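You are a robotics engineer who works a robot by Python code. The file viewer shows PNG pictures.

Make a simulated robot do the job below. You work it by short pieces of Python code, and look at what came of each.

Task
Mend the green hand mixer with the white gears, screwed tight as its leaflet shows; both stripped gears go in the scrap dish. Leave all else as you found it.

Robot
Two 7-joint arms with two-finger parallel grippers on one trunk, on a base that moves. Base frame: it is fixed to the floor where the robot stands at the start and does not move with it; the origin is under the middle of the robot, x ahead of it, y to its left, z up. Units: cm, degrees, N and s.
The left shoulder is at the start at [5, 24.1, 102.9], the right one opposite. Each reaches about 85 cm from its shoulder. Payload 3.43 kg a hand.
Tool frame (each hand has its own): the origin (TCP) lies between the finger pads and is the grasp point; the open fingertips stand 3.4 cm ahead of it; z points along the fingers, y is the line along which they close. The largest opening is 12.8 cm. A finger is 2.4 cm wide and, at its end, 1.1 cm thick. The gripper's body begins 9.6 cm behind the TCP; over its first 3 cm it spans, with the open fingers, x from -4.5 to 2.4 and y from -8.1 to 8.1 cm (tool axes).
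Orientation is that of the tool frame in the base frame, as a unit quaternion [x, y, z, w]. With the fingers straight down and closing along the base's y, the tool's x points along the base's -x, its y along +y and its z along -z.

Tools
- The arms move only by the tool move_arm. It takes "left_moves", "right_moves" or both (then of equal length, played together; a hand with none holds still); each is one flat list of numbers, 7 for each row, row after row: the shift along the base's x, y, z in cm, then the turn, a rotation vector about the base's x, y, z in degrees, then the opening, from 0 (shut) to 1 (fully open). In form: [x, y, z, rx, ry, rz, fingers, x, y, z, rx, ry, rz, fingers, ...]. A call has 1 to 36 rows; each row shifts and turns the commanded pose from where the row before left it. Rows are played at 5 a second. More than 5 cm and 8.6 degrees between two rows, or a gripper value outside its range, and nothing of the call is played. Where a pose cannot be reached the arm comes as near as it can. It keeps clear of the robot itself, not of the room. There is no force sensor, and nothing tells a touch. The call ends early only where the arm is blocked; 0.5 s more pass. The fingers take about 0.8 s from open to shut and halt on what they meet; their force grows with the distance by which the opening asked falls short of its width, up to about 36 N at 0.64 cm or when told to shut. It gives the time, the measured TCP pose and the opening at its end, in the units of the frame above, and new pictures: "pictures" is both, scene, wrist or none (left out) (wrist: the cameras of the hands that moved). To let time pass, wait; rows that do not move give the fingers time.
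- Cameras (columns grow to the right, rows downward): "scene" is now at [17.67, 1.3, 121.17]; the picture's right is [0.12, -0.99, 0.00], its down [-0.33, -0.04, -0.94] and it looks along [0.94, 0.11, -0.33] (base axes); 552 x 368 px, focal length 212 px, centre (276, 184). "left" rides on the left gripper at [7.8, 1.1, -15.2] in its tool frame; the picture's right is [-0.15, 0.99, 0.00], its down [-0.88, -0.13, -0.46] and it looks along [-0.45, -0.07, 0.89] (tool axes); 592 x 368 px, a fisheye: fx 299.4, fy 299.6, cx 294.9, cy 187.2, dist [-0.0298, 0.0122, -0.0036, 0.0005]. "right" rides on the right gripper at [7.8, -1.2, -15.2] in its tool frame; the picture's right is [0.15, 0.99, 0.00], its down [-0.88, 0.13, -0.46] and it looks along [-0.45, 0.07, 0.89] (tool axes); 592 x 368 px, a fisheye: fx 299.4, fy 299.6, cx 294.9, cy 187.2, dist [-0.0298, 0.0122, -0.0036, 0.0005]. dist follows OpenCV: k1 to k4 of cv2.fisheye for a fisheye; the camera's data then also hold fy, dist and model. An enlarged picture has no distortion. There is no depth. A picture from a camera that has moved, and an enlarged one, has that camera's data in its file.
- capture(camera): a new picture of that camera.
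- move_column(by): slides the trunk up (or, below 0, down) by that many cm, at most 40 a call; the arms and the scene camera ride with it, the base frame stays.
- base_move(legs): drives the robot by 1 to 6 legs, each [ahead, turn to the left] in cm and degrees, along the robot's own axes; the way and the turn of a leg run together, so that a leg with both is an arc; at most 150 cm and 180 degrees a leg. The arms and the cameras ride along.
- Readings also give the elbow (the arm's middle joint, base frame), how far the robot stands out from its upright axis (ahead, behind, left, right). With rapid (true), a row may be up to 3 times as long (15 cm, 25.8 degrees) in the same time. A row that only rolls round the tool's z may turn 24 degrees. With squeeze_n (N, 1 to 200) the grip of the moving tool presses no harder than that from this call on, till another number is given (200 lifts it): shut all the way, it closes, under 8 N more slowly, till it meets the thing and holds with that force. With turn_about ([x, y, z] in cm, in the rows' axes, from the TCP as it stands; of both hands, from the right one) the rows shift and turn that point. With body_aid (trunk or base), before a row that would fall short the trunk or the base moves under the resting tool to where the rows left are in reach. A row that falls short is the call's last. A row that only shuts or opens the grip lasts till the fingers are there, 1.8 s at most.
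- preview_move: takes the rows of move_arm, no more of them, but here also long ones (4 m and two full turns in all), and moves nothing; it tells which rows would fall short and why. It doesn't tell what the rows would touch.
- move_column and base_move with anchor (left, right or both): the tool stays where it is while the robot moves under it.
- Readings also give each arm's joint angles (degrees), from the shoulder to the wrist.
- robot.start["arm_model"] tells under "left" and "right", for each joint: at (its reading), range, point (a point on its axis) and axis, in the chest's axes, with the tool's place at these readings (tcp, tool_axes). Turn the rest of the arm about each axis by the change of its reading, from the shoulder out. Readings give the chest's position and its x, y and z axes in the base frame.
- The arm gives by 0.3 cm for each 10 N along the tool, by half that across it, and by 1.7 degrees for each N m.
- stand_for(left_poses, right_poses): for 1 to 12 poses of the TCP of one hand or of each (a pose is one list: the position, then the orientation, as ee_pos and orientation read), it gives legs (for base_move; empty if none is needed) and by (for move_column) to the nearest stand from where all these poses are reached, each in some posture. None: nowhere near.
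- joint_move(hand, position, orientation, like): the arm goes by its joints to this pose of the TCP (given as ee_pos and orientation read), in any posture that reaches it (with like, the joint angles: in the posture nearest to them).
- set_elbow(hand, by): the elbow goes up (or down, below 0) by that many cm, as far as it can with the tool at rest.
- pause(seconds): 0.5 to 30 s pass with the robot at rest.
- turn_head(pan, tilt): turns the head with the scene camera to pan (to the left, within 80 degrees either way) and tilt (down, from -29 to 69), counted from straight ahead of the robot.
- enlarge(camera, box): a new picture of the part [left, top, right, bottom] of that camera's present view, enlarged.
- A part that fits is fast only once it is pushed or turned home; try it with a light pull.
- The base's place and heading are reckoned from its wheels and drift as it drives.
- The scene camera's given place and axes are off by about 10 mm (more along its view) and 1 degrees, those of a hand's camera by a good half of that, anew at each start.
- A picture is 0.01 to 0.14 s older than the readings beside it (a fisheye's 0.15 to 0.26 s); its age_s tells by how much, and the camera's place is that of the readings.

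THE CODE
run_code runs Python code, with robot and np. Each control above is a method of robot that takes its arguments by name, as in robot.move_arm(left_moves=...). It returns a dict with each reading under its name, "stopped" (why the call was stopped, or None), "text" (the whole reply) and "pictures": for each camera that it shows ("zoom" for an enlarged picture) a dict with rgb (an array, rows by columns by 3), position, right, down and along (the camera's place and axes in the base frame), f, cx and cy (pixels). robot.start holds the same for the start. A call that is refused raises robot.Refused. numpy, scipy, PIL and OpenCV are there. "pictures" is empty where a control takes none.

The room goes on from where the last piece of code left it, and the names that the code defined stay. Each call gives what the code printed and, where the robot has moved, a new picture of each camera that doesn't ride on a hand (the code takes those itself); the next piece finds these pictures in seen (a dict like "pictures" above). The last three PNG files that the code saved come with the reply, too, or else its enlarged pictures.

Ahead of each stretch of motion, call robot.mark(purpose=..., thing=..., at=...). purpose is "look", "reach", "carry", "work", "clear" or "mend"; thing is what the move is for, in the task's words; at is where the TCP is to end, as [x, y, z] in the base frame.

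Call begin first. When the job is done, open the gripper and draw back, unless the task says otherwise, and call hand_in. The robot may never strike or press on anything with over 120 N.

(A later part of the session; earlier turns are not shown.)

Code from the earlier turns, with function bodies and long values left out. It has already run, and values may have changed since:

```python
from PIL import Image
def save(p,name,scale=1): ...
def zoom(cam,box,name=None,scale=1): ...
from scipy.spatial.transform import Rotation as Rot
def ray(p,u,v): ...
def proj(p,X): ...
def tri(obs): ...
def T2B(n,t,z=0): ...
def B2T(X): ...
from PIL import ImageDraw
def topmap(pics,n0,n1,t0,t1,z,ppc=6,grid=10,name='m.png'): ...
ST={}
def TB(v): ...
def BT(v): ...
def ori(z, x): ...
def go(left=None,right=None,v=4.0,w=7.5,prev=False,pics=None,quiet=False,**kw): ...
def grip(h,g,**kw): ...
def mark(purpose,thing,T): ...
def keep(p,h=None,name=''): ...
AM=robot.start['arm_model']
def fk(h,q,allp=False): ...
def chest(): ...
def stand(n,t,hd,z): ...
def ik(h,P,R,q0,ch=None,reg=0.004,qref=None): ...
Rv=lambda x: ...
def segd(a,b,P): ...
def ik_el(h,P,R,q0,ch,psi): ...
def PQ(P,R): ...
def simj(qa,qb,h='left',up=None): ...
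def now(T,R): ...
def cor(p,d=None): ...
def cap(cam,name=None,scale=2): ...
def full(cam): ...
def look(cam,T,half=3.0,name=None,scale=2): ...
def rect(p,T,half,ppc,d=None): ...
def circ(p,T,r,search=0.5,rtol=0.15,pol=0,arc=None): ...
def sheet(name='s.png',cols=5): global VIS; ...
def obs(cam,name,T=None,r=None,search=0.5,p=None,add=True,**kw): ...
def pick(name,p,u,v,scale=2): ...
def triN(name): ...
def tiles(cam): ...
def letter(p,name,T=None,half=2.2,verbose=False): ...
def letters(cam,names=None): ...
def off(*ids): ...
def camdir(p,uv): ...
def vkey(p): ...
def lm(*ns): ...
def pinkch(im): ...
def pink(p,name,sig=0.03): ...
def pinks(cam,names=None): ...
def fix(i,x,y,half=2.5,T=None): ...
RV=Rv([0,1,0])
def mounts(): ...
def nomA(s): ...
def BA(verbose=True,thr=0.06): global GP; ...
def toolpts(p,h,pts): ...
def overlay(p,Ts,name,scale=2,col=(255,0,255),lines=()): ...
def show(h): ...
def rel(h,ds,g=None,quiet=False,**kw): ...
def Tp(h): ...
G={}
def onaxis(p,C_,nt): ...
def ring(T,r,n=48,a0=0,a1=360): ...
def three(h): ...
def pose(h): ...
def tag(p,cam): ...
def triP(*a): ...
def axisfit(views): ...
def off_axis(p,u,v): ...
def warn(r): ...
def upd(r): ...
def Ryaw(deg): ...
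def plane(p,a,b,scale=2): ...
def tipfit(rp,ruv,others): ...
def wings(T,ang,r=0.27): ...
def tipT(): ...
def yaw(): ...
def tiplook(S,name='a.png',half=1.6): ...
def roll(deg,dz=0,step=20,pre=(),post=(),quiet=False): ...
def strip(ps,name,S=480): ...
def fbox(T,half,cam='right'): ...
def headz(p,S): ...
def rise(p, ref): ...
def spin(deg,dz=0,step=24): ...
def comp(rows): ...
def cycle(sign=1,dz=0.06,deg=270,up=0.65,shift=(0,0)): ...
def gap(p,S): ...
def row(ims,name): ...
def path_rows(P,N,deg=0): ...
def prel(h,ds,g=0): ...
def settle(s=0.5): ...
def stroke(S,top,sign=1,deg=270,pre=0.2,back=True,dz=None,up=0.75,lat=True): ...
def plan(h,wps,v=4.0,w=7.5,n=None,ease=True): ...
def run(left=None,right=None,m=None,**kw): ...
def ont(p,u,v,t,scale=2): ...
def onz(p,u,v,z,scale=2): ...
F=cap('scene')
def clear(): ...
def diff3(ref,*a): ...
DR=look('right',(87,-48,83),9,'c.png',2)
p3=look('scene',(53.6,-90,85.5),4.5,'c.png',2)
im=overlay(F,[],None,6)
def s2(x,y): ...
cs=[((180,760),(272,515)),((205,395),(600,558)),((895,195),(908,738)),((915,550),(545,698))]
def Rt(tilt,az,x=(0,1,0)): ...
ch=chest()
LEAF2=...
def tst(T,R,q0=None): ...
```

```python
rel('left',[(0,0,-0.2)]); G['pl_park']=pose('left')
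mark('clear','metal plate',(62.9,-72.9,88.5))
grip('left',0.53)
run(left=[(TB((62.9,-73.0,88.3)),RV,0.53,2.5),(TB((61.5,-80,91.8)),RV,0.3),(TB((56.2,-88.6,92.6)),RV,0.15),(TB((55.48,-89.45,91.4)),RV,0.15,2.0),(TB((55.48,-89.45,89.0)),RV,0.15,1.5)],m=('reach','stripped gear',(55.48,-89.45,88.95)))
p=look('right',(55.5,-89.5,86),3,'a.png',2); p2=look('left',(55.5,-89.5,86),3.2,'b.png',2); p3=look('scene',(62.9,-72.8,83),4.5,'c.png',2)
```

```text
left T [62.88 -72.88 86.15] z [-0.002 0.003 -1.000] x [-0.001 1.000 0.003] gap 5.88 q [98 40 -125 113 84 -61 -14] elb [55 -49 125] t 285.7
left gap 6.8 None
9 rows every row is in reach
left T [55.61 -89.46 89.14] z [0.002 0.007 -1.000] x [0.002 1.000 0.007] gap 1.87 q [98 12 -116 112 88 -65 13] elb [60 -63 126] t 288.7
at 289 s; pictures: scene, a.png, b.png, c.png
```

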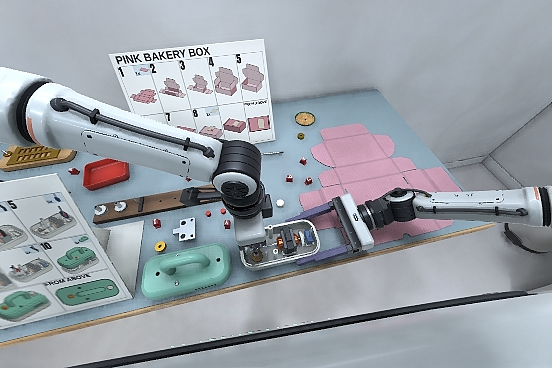

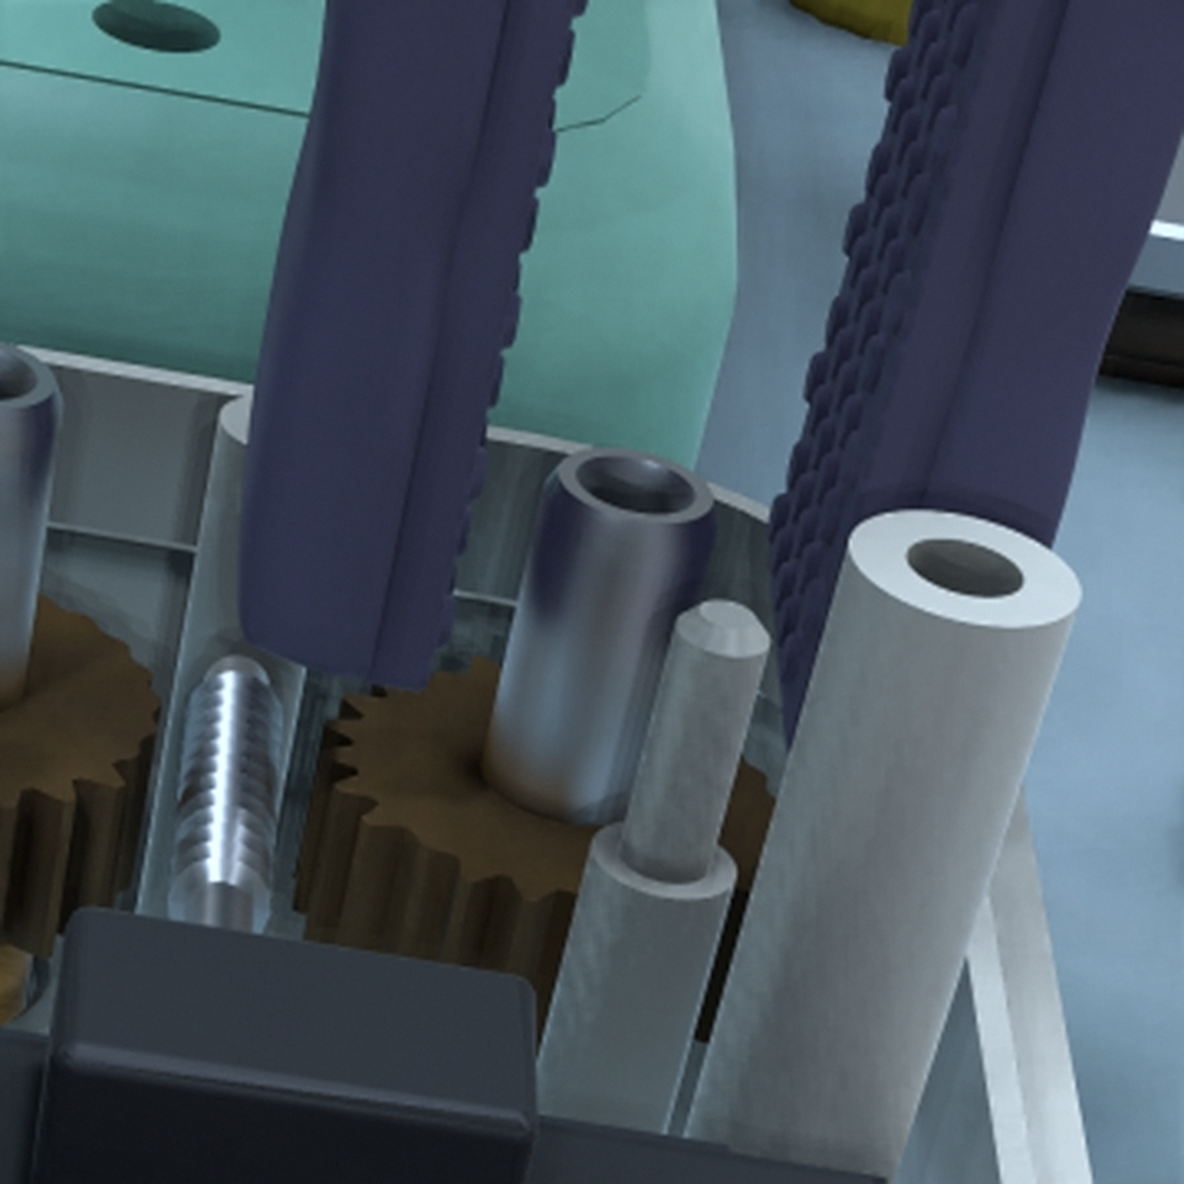

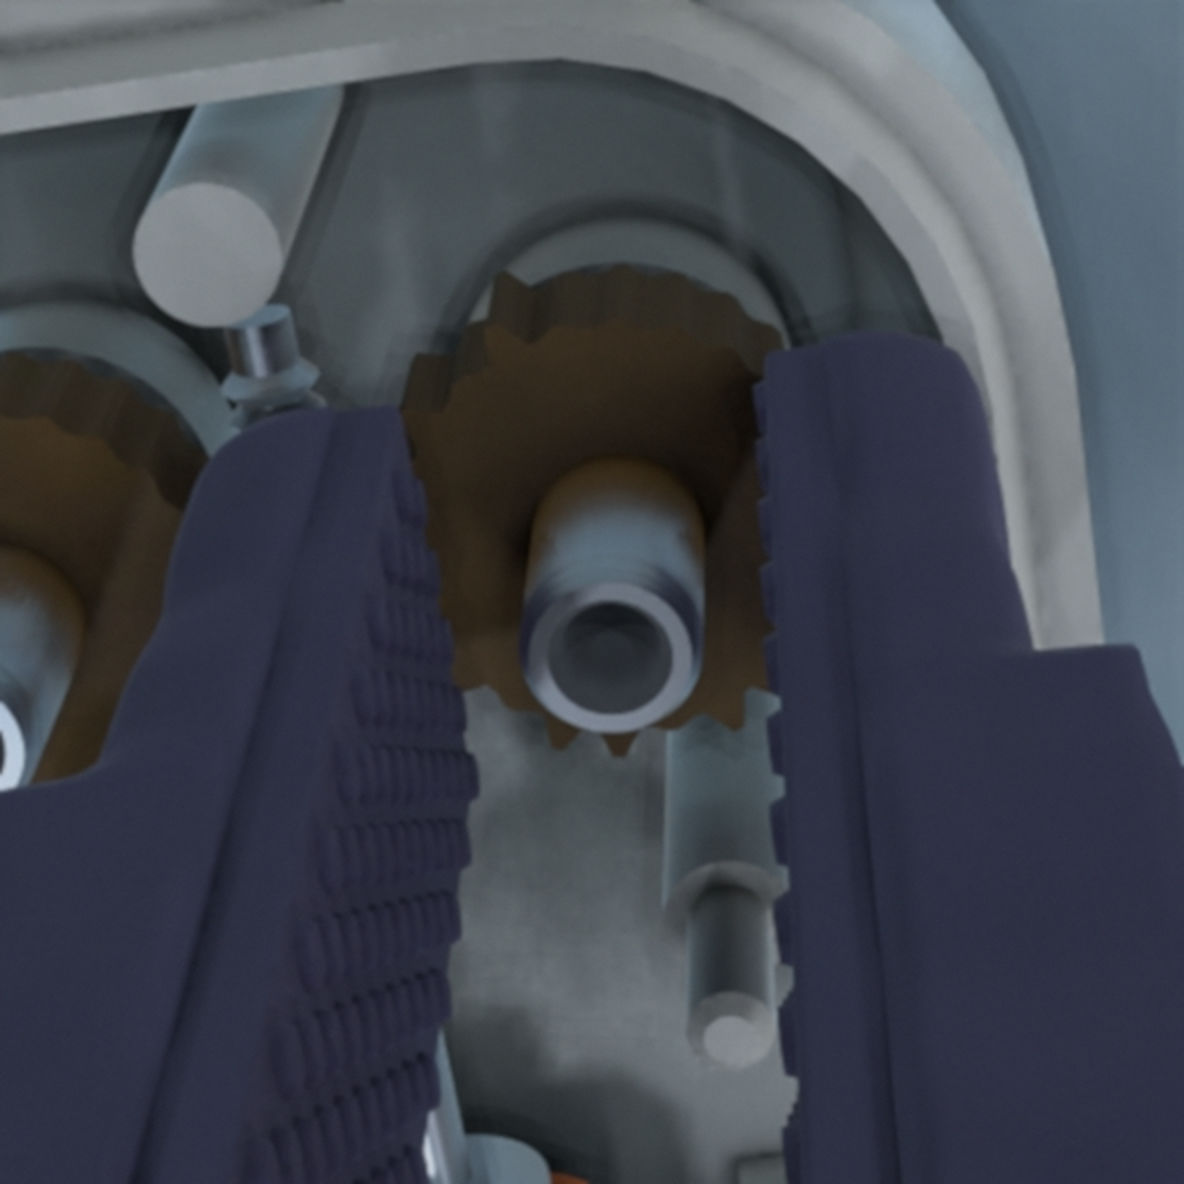

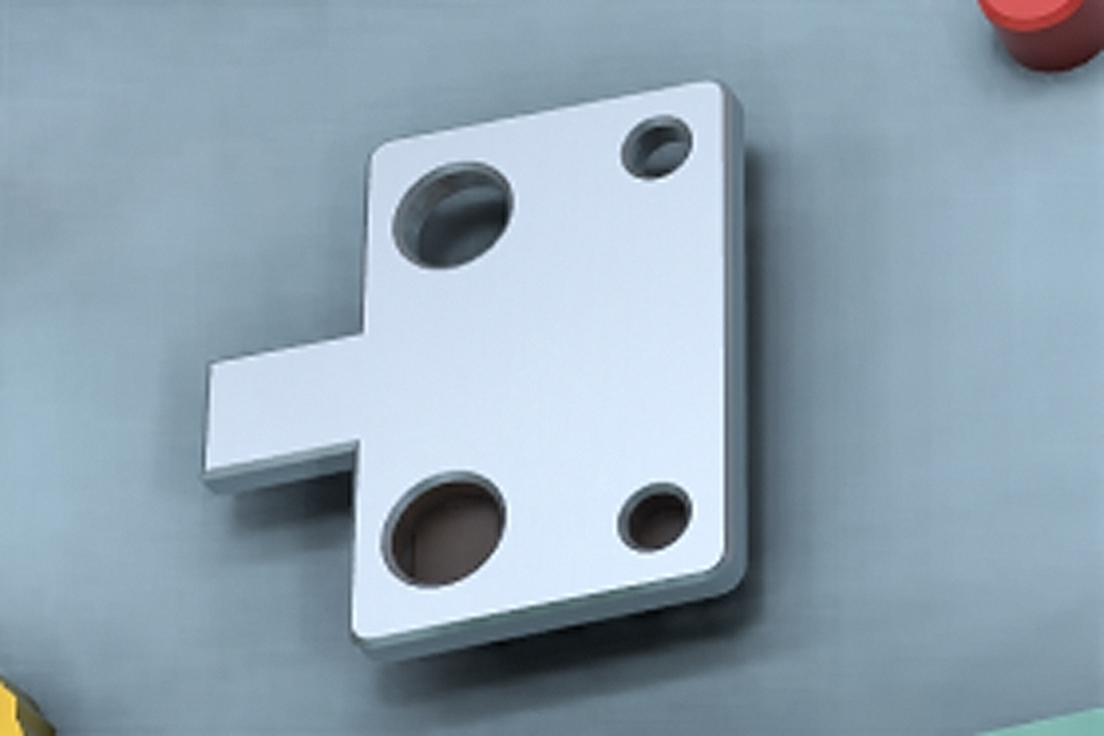

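```python
grip('left',0.0); G['gf']=pose('left'); show('left')
GF0=dict(r=look('right',(55.5,-89.5,86),3),l=look('left',(55.5,-89.5,86),3.2))
mark('carry','stripped gear',(55.55,-89.46,93.6))
rel('left',[(0,0,0.3),(0,0,0.6),(0,0,0.8),(0,0,1.0),(0,0,1.0),(0,0,0.8)])
p=look('right',(55.0,-89.5,87),4,'a.png',2); p2=look('left',(55.0,-89.5,85.5),3.6,'b.png',2); p3=look('scene',(54.5,-89.5,85),4.0,'c.png',2); GF1=dict(r=p,l=p2,s=p3,pose=pose('left'))
```

```text
left gap 0.89 None
left T [55.57 -89.48 89.10] z [0.003 0.001 -1.000] x [-0.000 1.000 0.001] gap 0.89 q [98 12 -116 112 88 -64 13] elb [60 -63 126] t 289.4
left T [55.53 -89.40 93.50] z [0.001 -0.002 -1.000] x [0.001 1.000 -0.002] gap 0.89 q [102 14 -112 114 93 -67 12] elb [59 -62 128] t 291.0
at 291 s; pictures: scene, a.png, b.png, c.png
```

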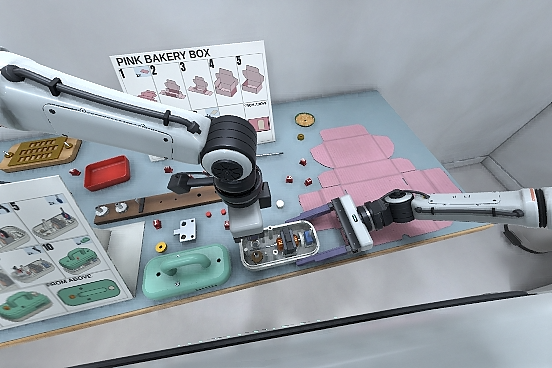

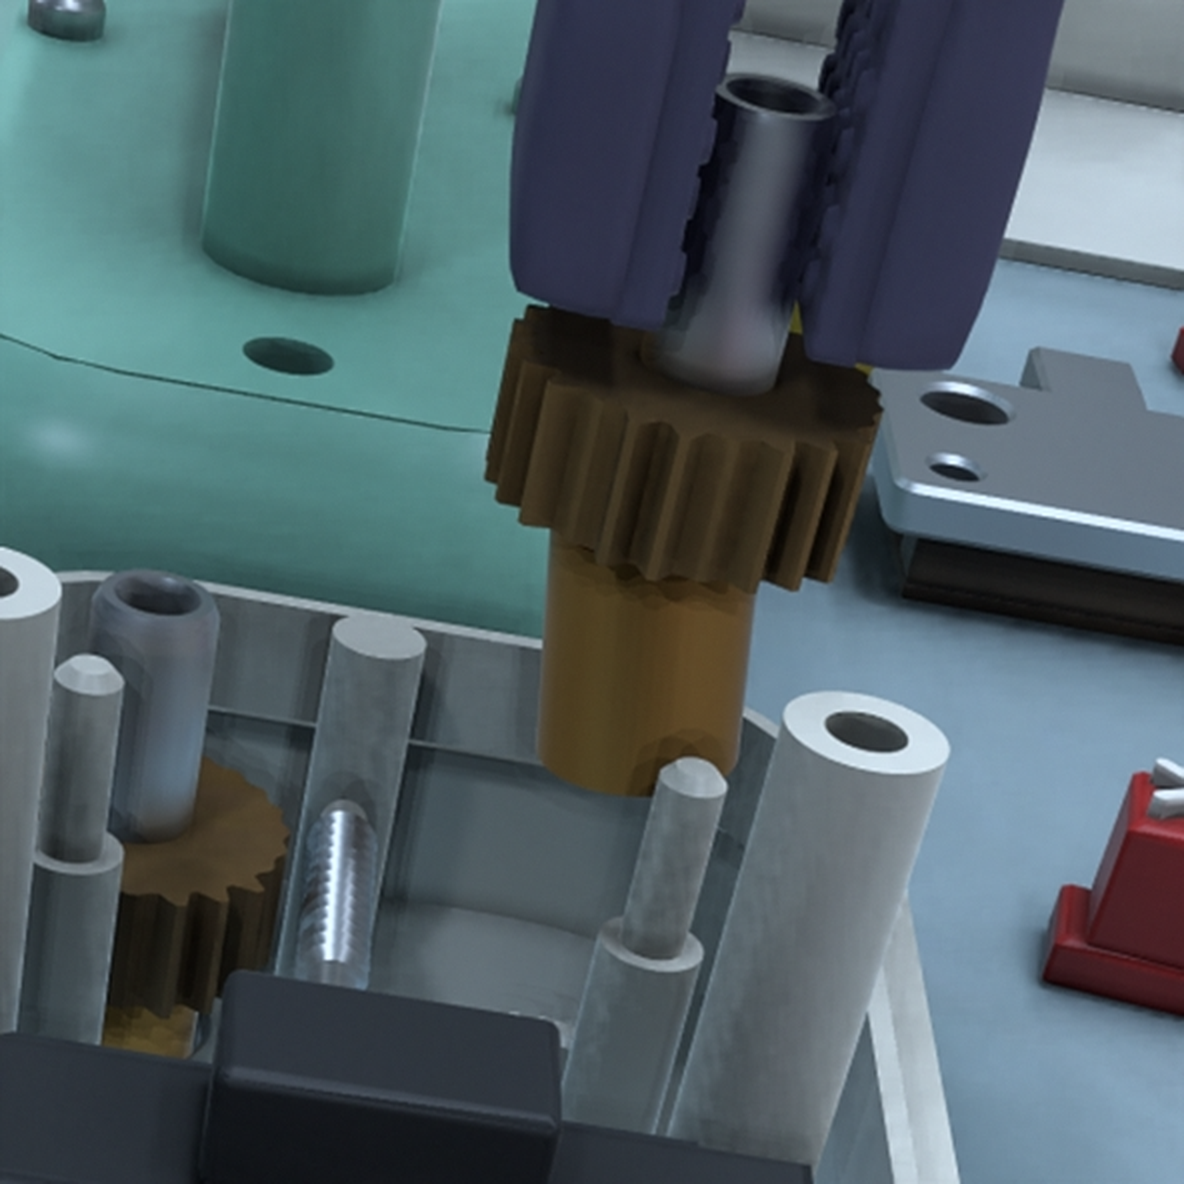

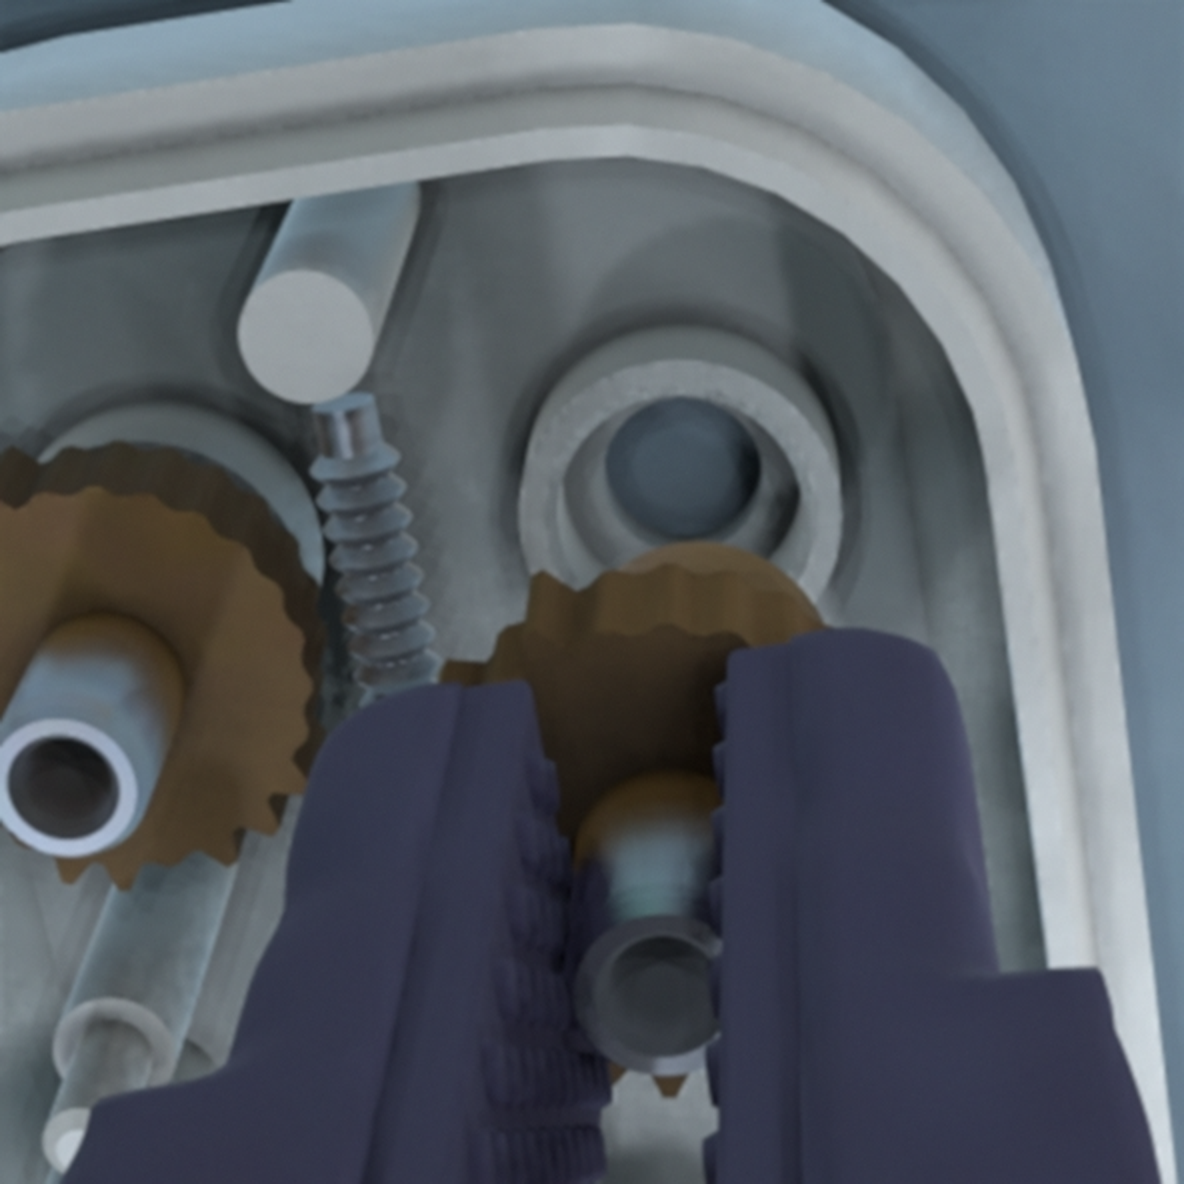

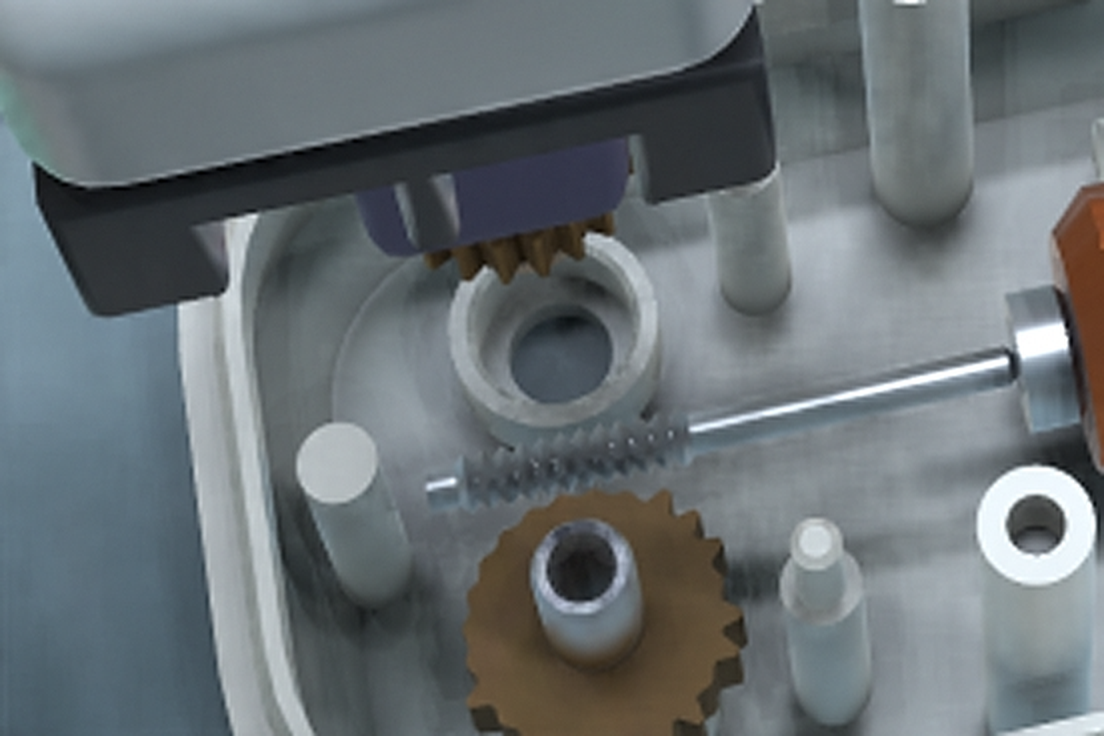

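```python
import os,glob
print(sorted(glob.glob('*.png')))
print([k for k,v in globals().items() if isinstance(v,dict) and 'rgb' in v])
p=GF1['r']
for nm,(u,v) in dict(top=(776,98),gtop=(708,360),gbotL=(487,478),bushL=(538,745),bushR=(740,770)).items(): print(nm,ont(p,u,v,-89.5).round(2))
VIS=[]
print(triP((GF1['l'],683,467),(GF1['s'],561,352)),'hole'); print(triP((GF1['l'],681,503),(GF1['s'],554,326)),'boss top')
obs('scene','boss',(55.49,-89.55,83.3),1.15,0.25,add=False,p=GF1['s'],arc=(-30,210))
obs('scene','boss',(55.49,-89.55,83.3),0.95,0.25,add=False,p=GF1['s'],arc=(-30,210),rtol=0.08)
sheet('a.png')
cap('scene','b.png')
```

```text
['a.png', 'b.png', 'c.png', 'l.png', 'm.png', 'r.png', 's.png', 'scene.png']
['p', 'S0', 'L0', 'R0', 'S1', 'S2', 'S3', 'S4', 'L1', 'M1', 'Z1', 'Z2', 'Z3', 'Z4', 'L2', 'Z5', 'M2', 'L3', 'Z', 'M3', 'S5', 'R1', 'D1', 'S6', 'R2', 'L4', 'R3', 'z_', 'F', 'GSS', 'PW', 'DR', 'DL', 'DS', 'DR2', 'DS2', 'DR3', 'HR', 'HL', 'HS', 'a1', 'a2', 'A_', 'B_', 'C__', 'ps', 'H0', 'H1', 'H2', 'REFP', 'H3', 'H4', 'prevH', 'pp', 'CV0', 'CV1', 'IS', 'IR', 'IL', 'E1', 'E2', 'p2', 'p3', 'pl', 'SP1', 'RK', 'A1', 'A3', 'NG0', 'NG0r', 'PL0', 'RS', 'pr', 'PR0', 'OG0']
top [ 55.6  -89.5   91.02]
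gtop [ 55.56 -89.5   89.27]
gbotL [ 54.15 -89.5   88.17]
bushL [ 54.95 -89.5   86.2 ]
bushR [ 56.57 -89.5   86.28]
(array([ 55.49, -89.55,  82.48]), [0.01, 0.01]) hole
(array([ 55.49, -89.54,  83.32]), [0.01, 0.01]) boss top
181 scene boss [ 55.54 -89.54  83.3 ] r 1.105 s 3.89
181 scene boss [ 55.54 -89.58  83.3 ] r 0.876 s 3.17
at 291 s; pictures: a.png, b.png
```

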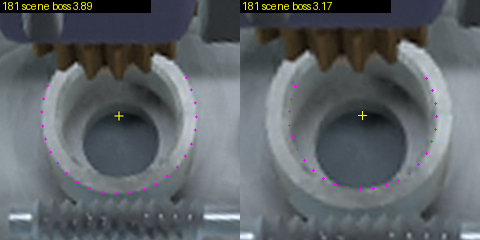

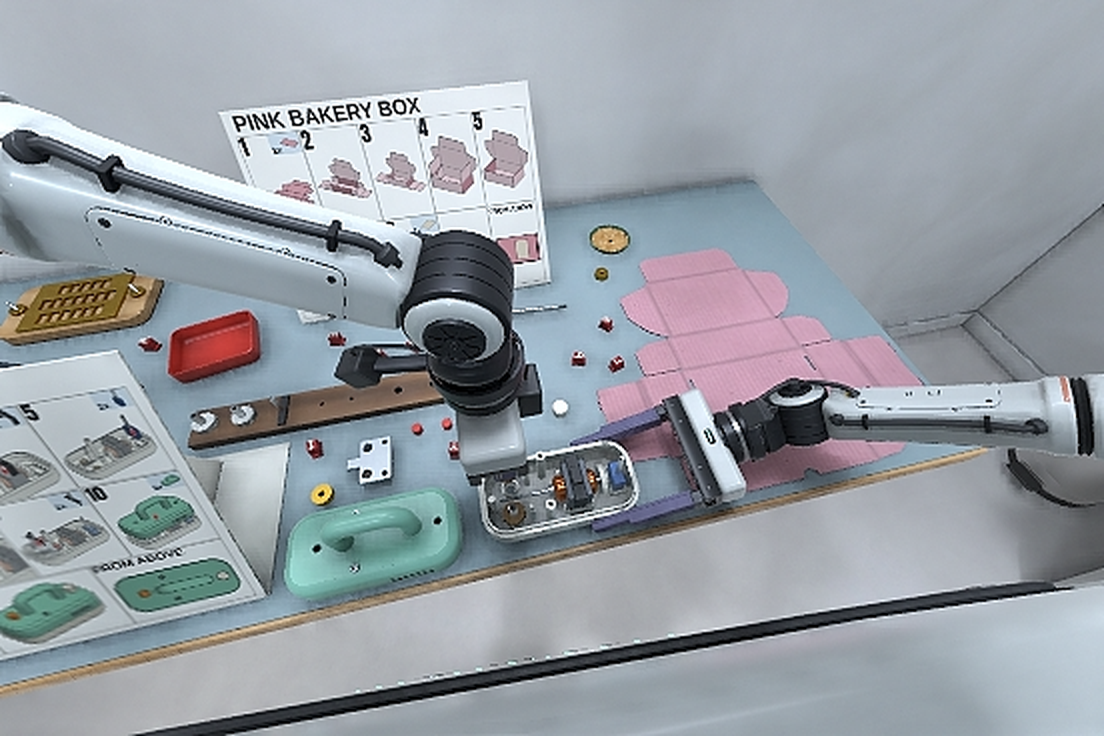

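```python
names=['L1','M1','Z1','Z2','Z3','Z4','L2','Z5','M2','L3','Z','M3']
im=Image.new('RGB',(4*380,3*270)); d=ImageDraw.Draw(im)
for i,k in enumerate(names):
    x=Image.fromarray(globals()[k]['rgb']); x.thumbnail((378,268)); im.paste(x,((i%4)*380,(i//4)*270)); d.text(((i%4)*380+3,(i//4)*270+3),k,fill=(255,0,0))
im.save('a.png')
save(GF0['r'],'b.png',2)
pr=look('right',(55.6,-89.5,88),2.6,'c.png',2)
```

```text
at 291 s; pictures: a.png, b.png, c.png
```

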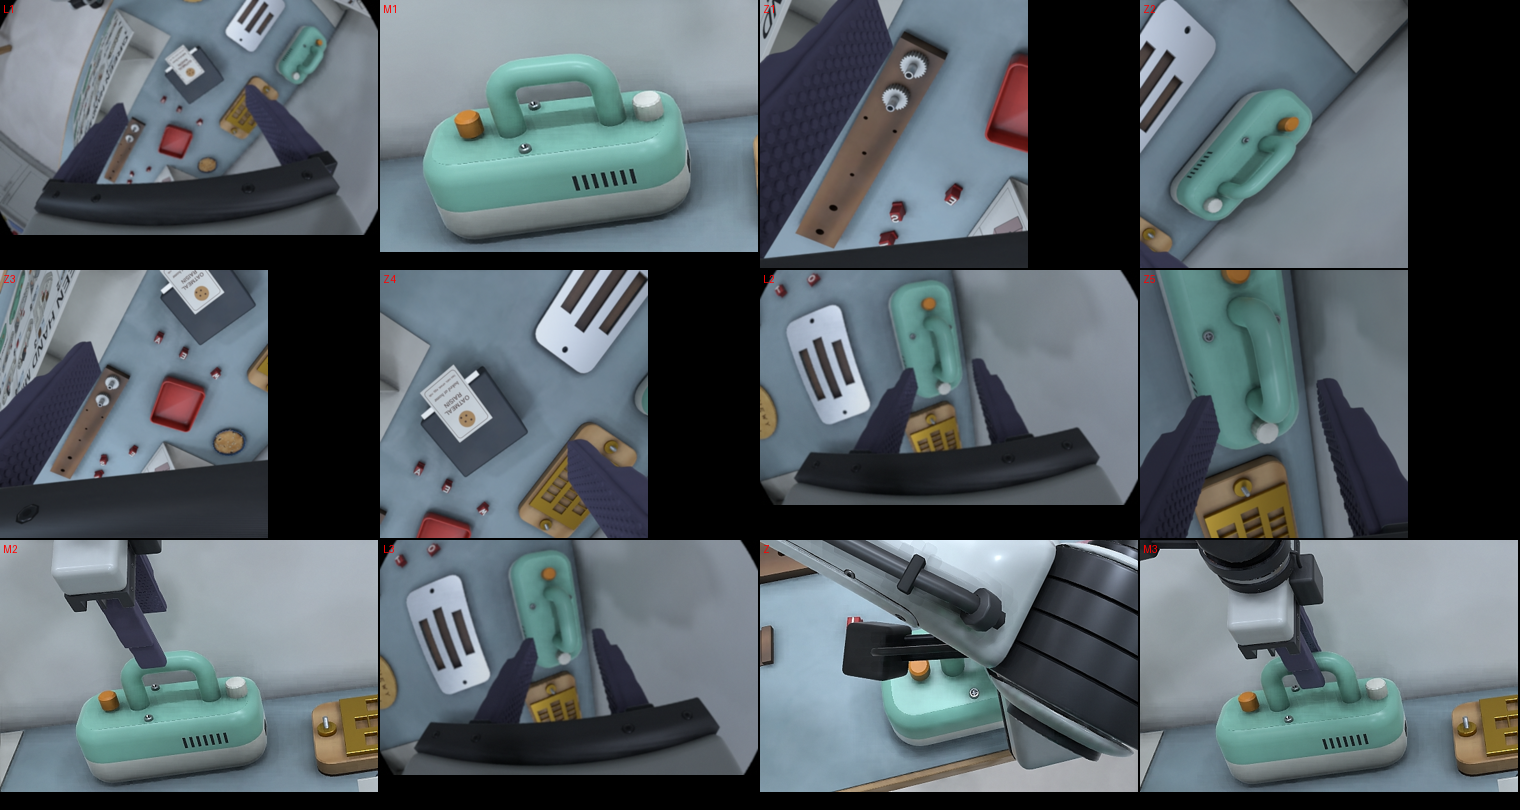

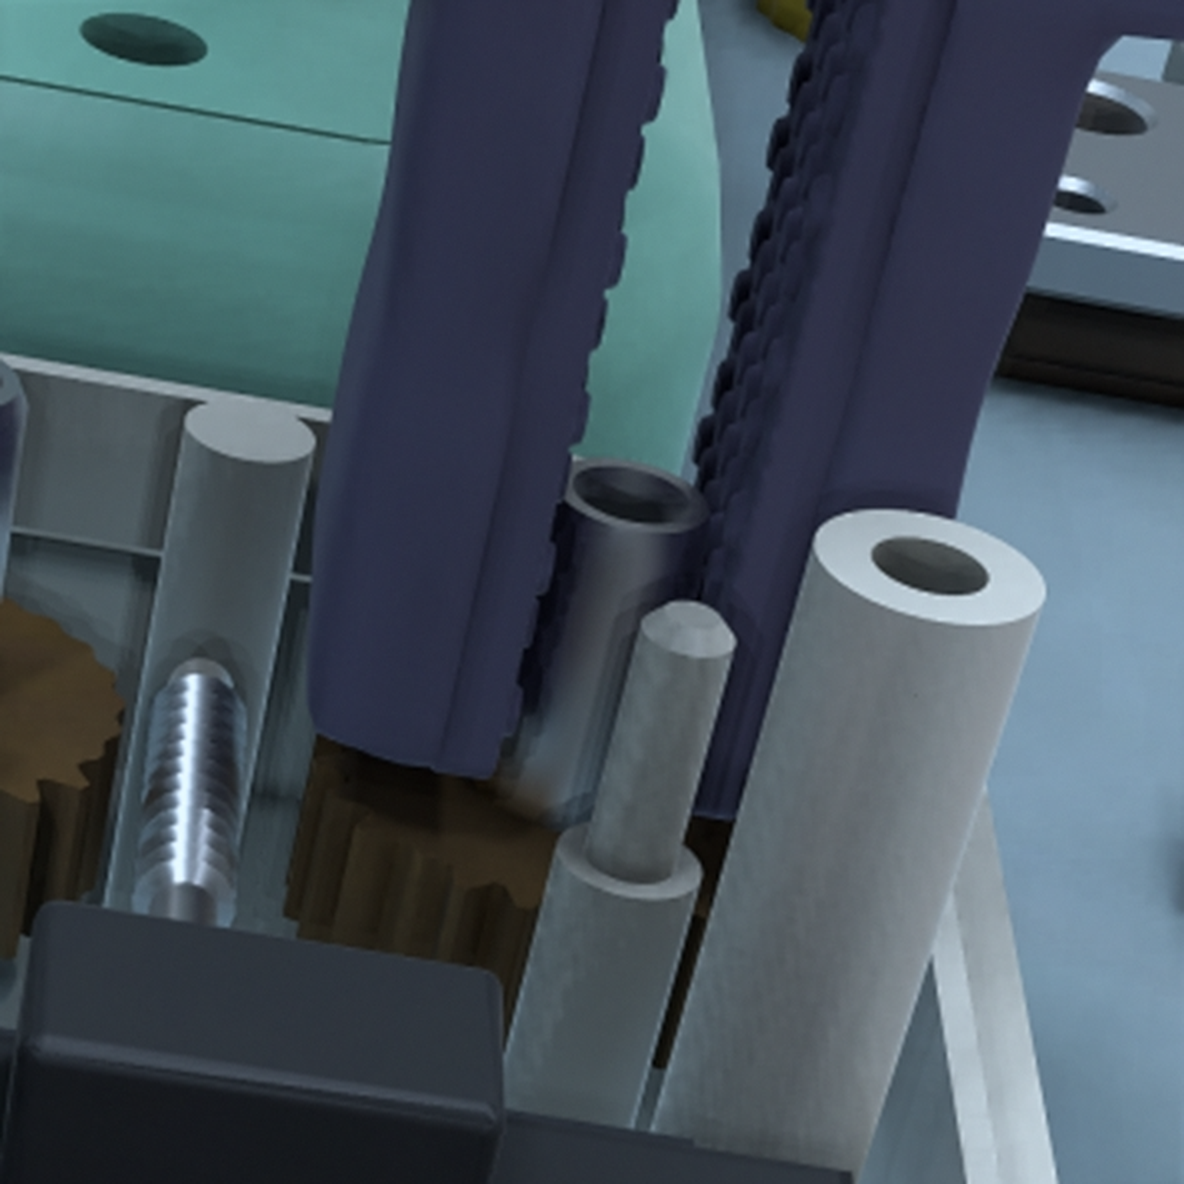

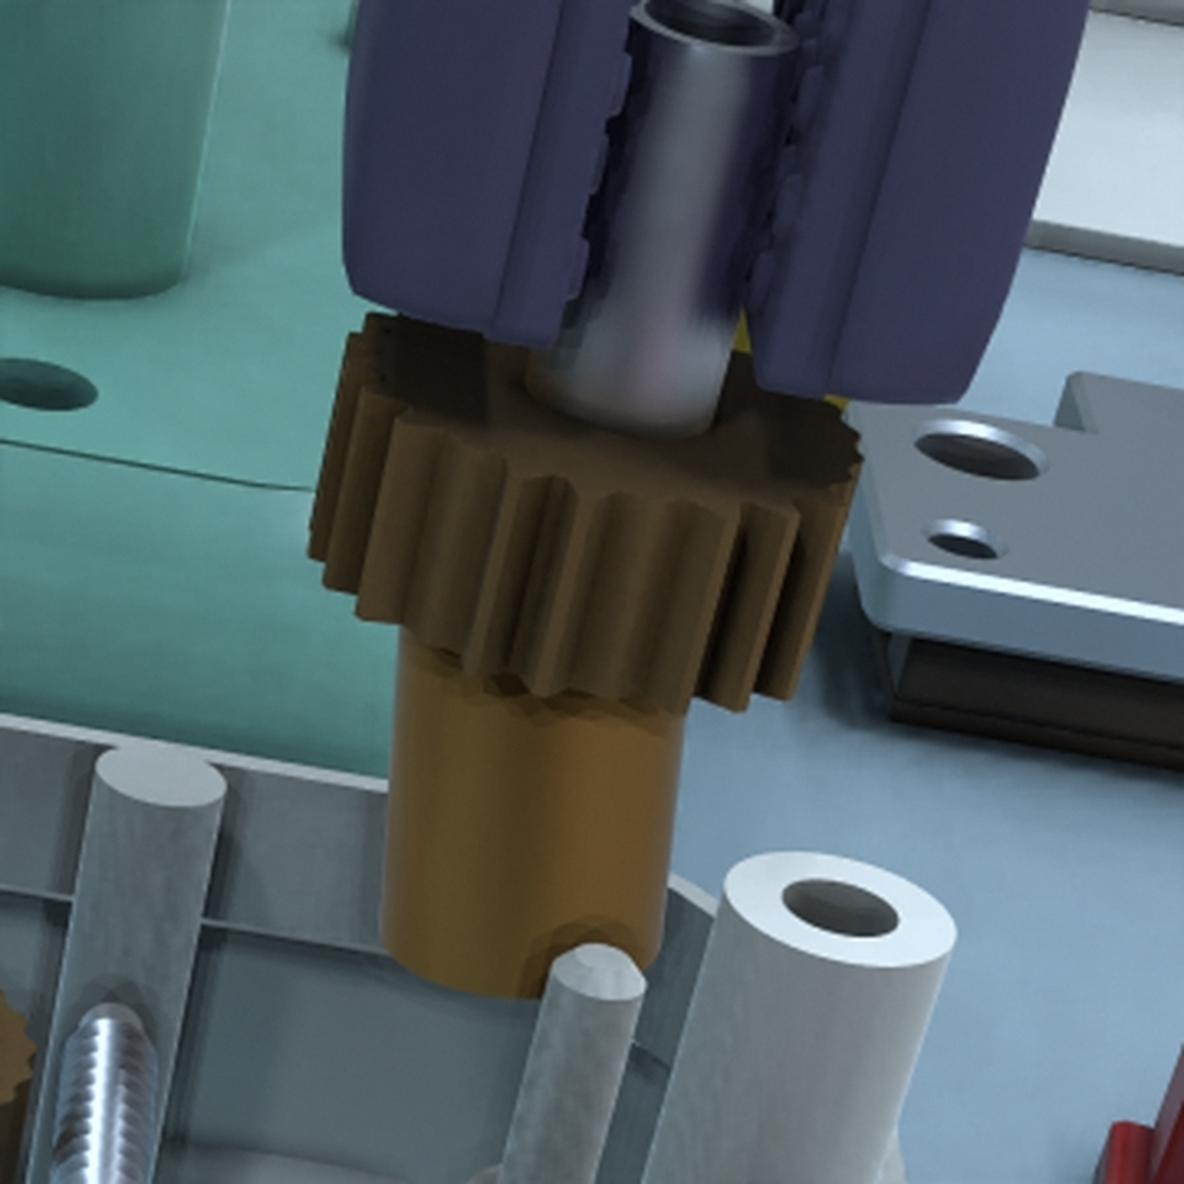

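```python
print(pr.get('age_s'),GF1['r'].get('age_s'),pr.keys())
print('now',ont(pr,713,22,-89.5).round(2),ont(pr,382,935,-89.5).round(2),ont(pr,662,950,-89.5).round(2),ont(pr,398,630,-89.5).round(2),ont(pr,686,715,-89.5).round(2),ont(pr,625,395,-89.5).round(2))
pl=look('left',(55.6,-89.4,88),2.2,'b.png',2); VIS=[]
obs('left','top',(55.53,-89.47,91.35),0.34,0.2,p=pl,add=False)
obs('left','bb',(55.7,-89.45,86.57),0.8,0.3,p=pl,add=False,rtol=0.02,arc=(140,220))
obs('left','top0',(55.53,-89.5,86.95),0.34,0.2,p=GF0['l'],add=False)
sheet('a.png'); print(G['gf'][0],BT(G['gf'][0]),Tp('left'))
```

```text
0.184 0.184 dict_keys(['position', 'right', 'down', 'along', 'f', 'cx', 'cy', 'age_s', 'rgb', 'cam', 'time', 'st'])
now [ 55.59 -89.5   91.02] [ 54.97 -89.5   86.15] [ 56.55 -89.5   86.34] [ 54.69 -89.5   87.85] [ 56.34 -89.5   87.67] [ 55.6  -89.5   89.24]
181 left top [ 55.51 -89.55  91.35] r 0.329 s 2.27
181 left bb [ 55.61 -89.67  86.57] r 0.903 s 3.09
181 left top0 [ 55.55 -89.62  86.95] r 0.326 s 2.23
[ 86.95 -59.44  89.1 ] [ 55.57 -89.48  89.1 ] [ 55.53 -89.4   93.5 ]
at 291 s; pictures: b.png, a.png
```

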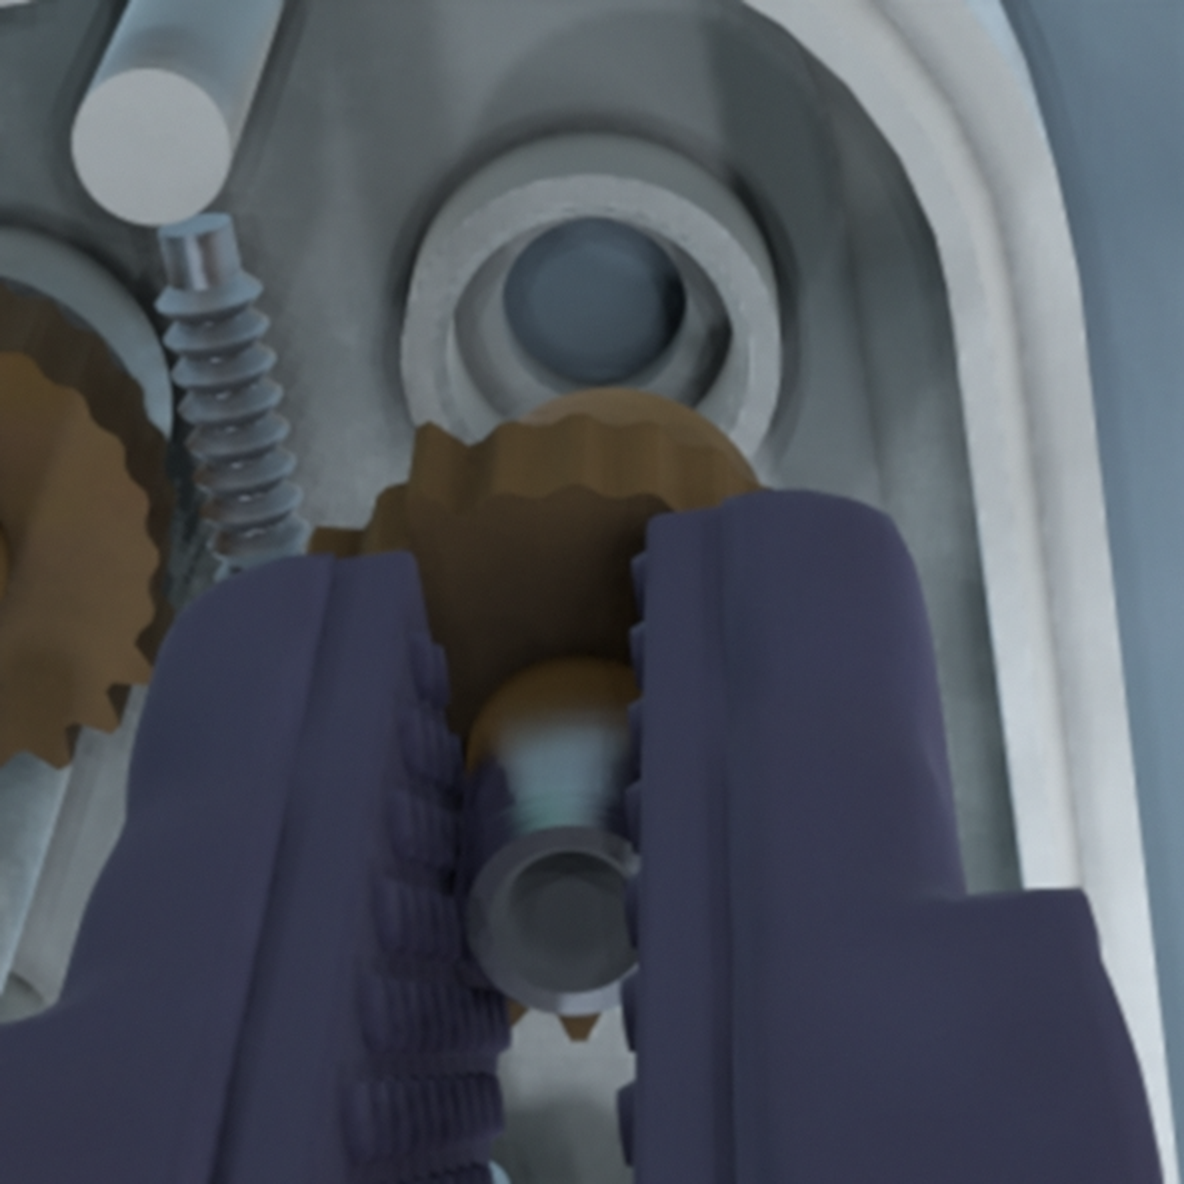

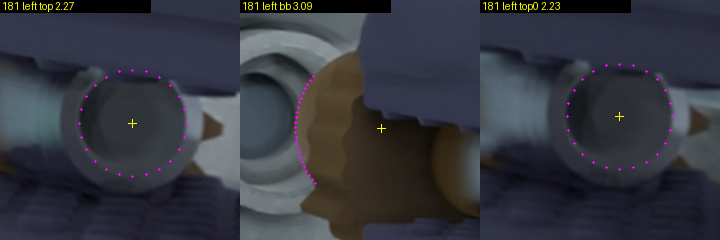

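```python
mark('mend','bronze bushing',(55.5,-89.45,89.15))
rel('left',[(-0.04,0,-0.4),(-0.06,0,-0.8),(-0.06,0,-0.8),(-0.02,0,-0.6),(0,0,-0.3)],quiet=True); settle(); show('left')
pl=look('left',(55.5,-89.5,84),2.4,'b.png',2); ps=look('scene',(55.5,-89.5,83.8),2.6,'c.png',2); pr=look('right',(55.5,-89.5,85.5),2.6,'a.png',2)
```

```text
left T [55.34 -89.51 90.57] z [0.000 -0.001 -1.000] x [0.000 1.000 -0.001] gap 0.89 q [99 13 -115 113 89 -65 13] elb [60 -62 127] t 292.7
at 293 s; pictures: scene, b.png, c.png, a.png
```

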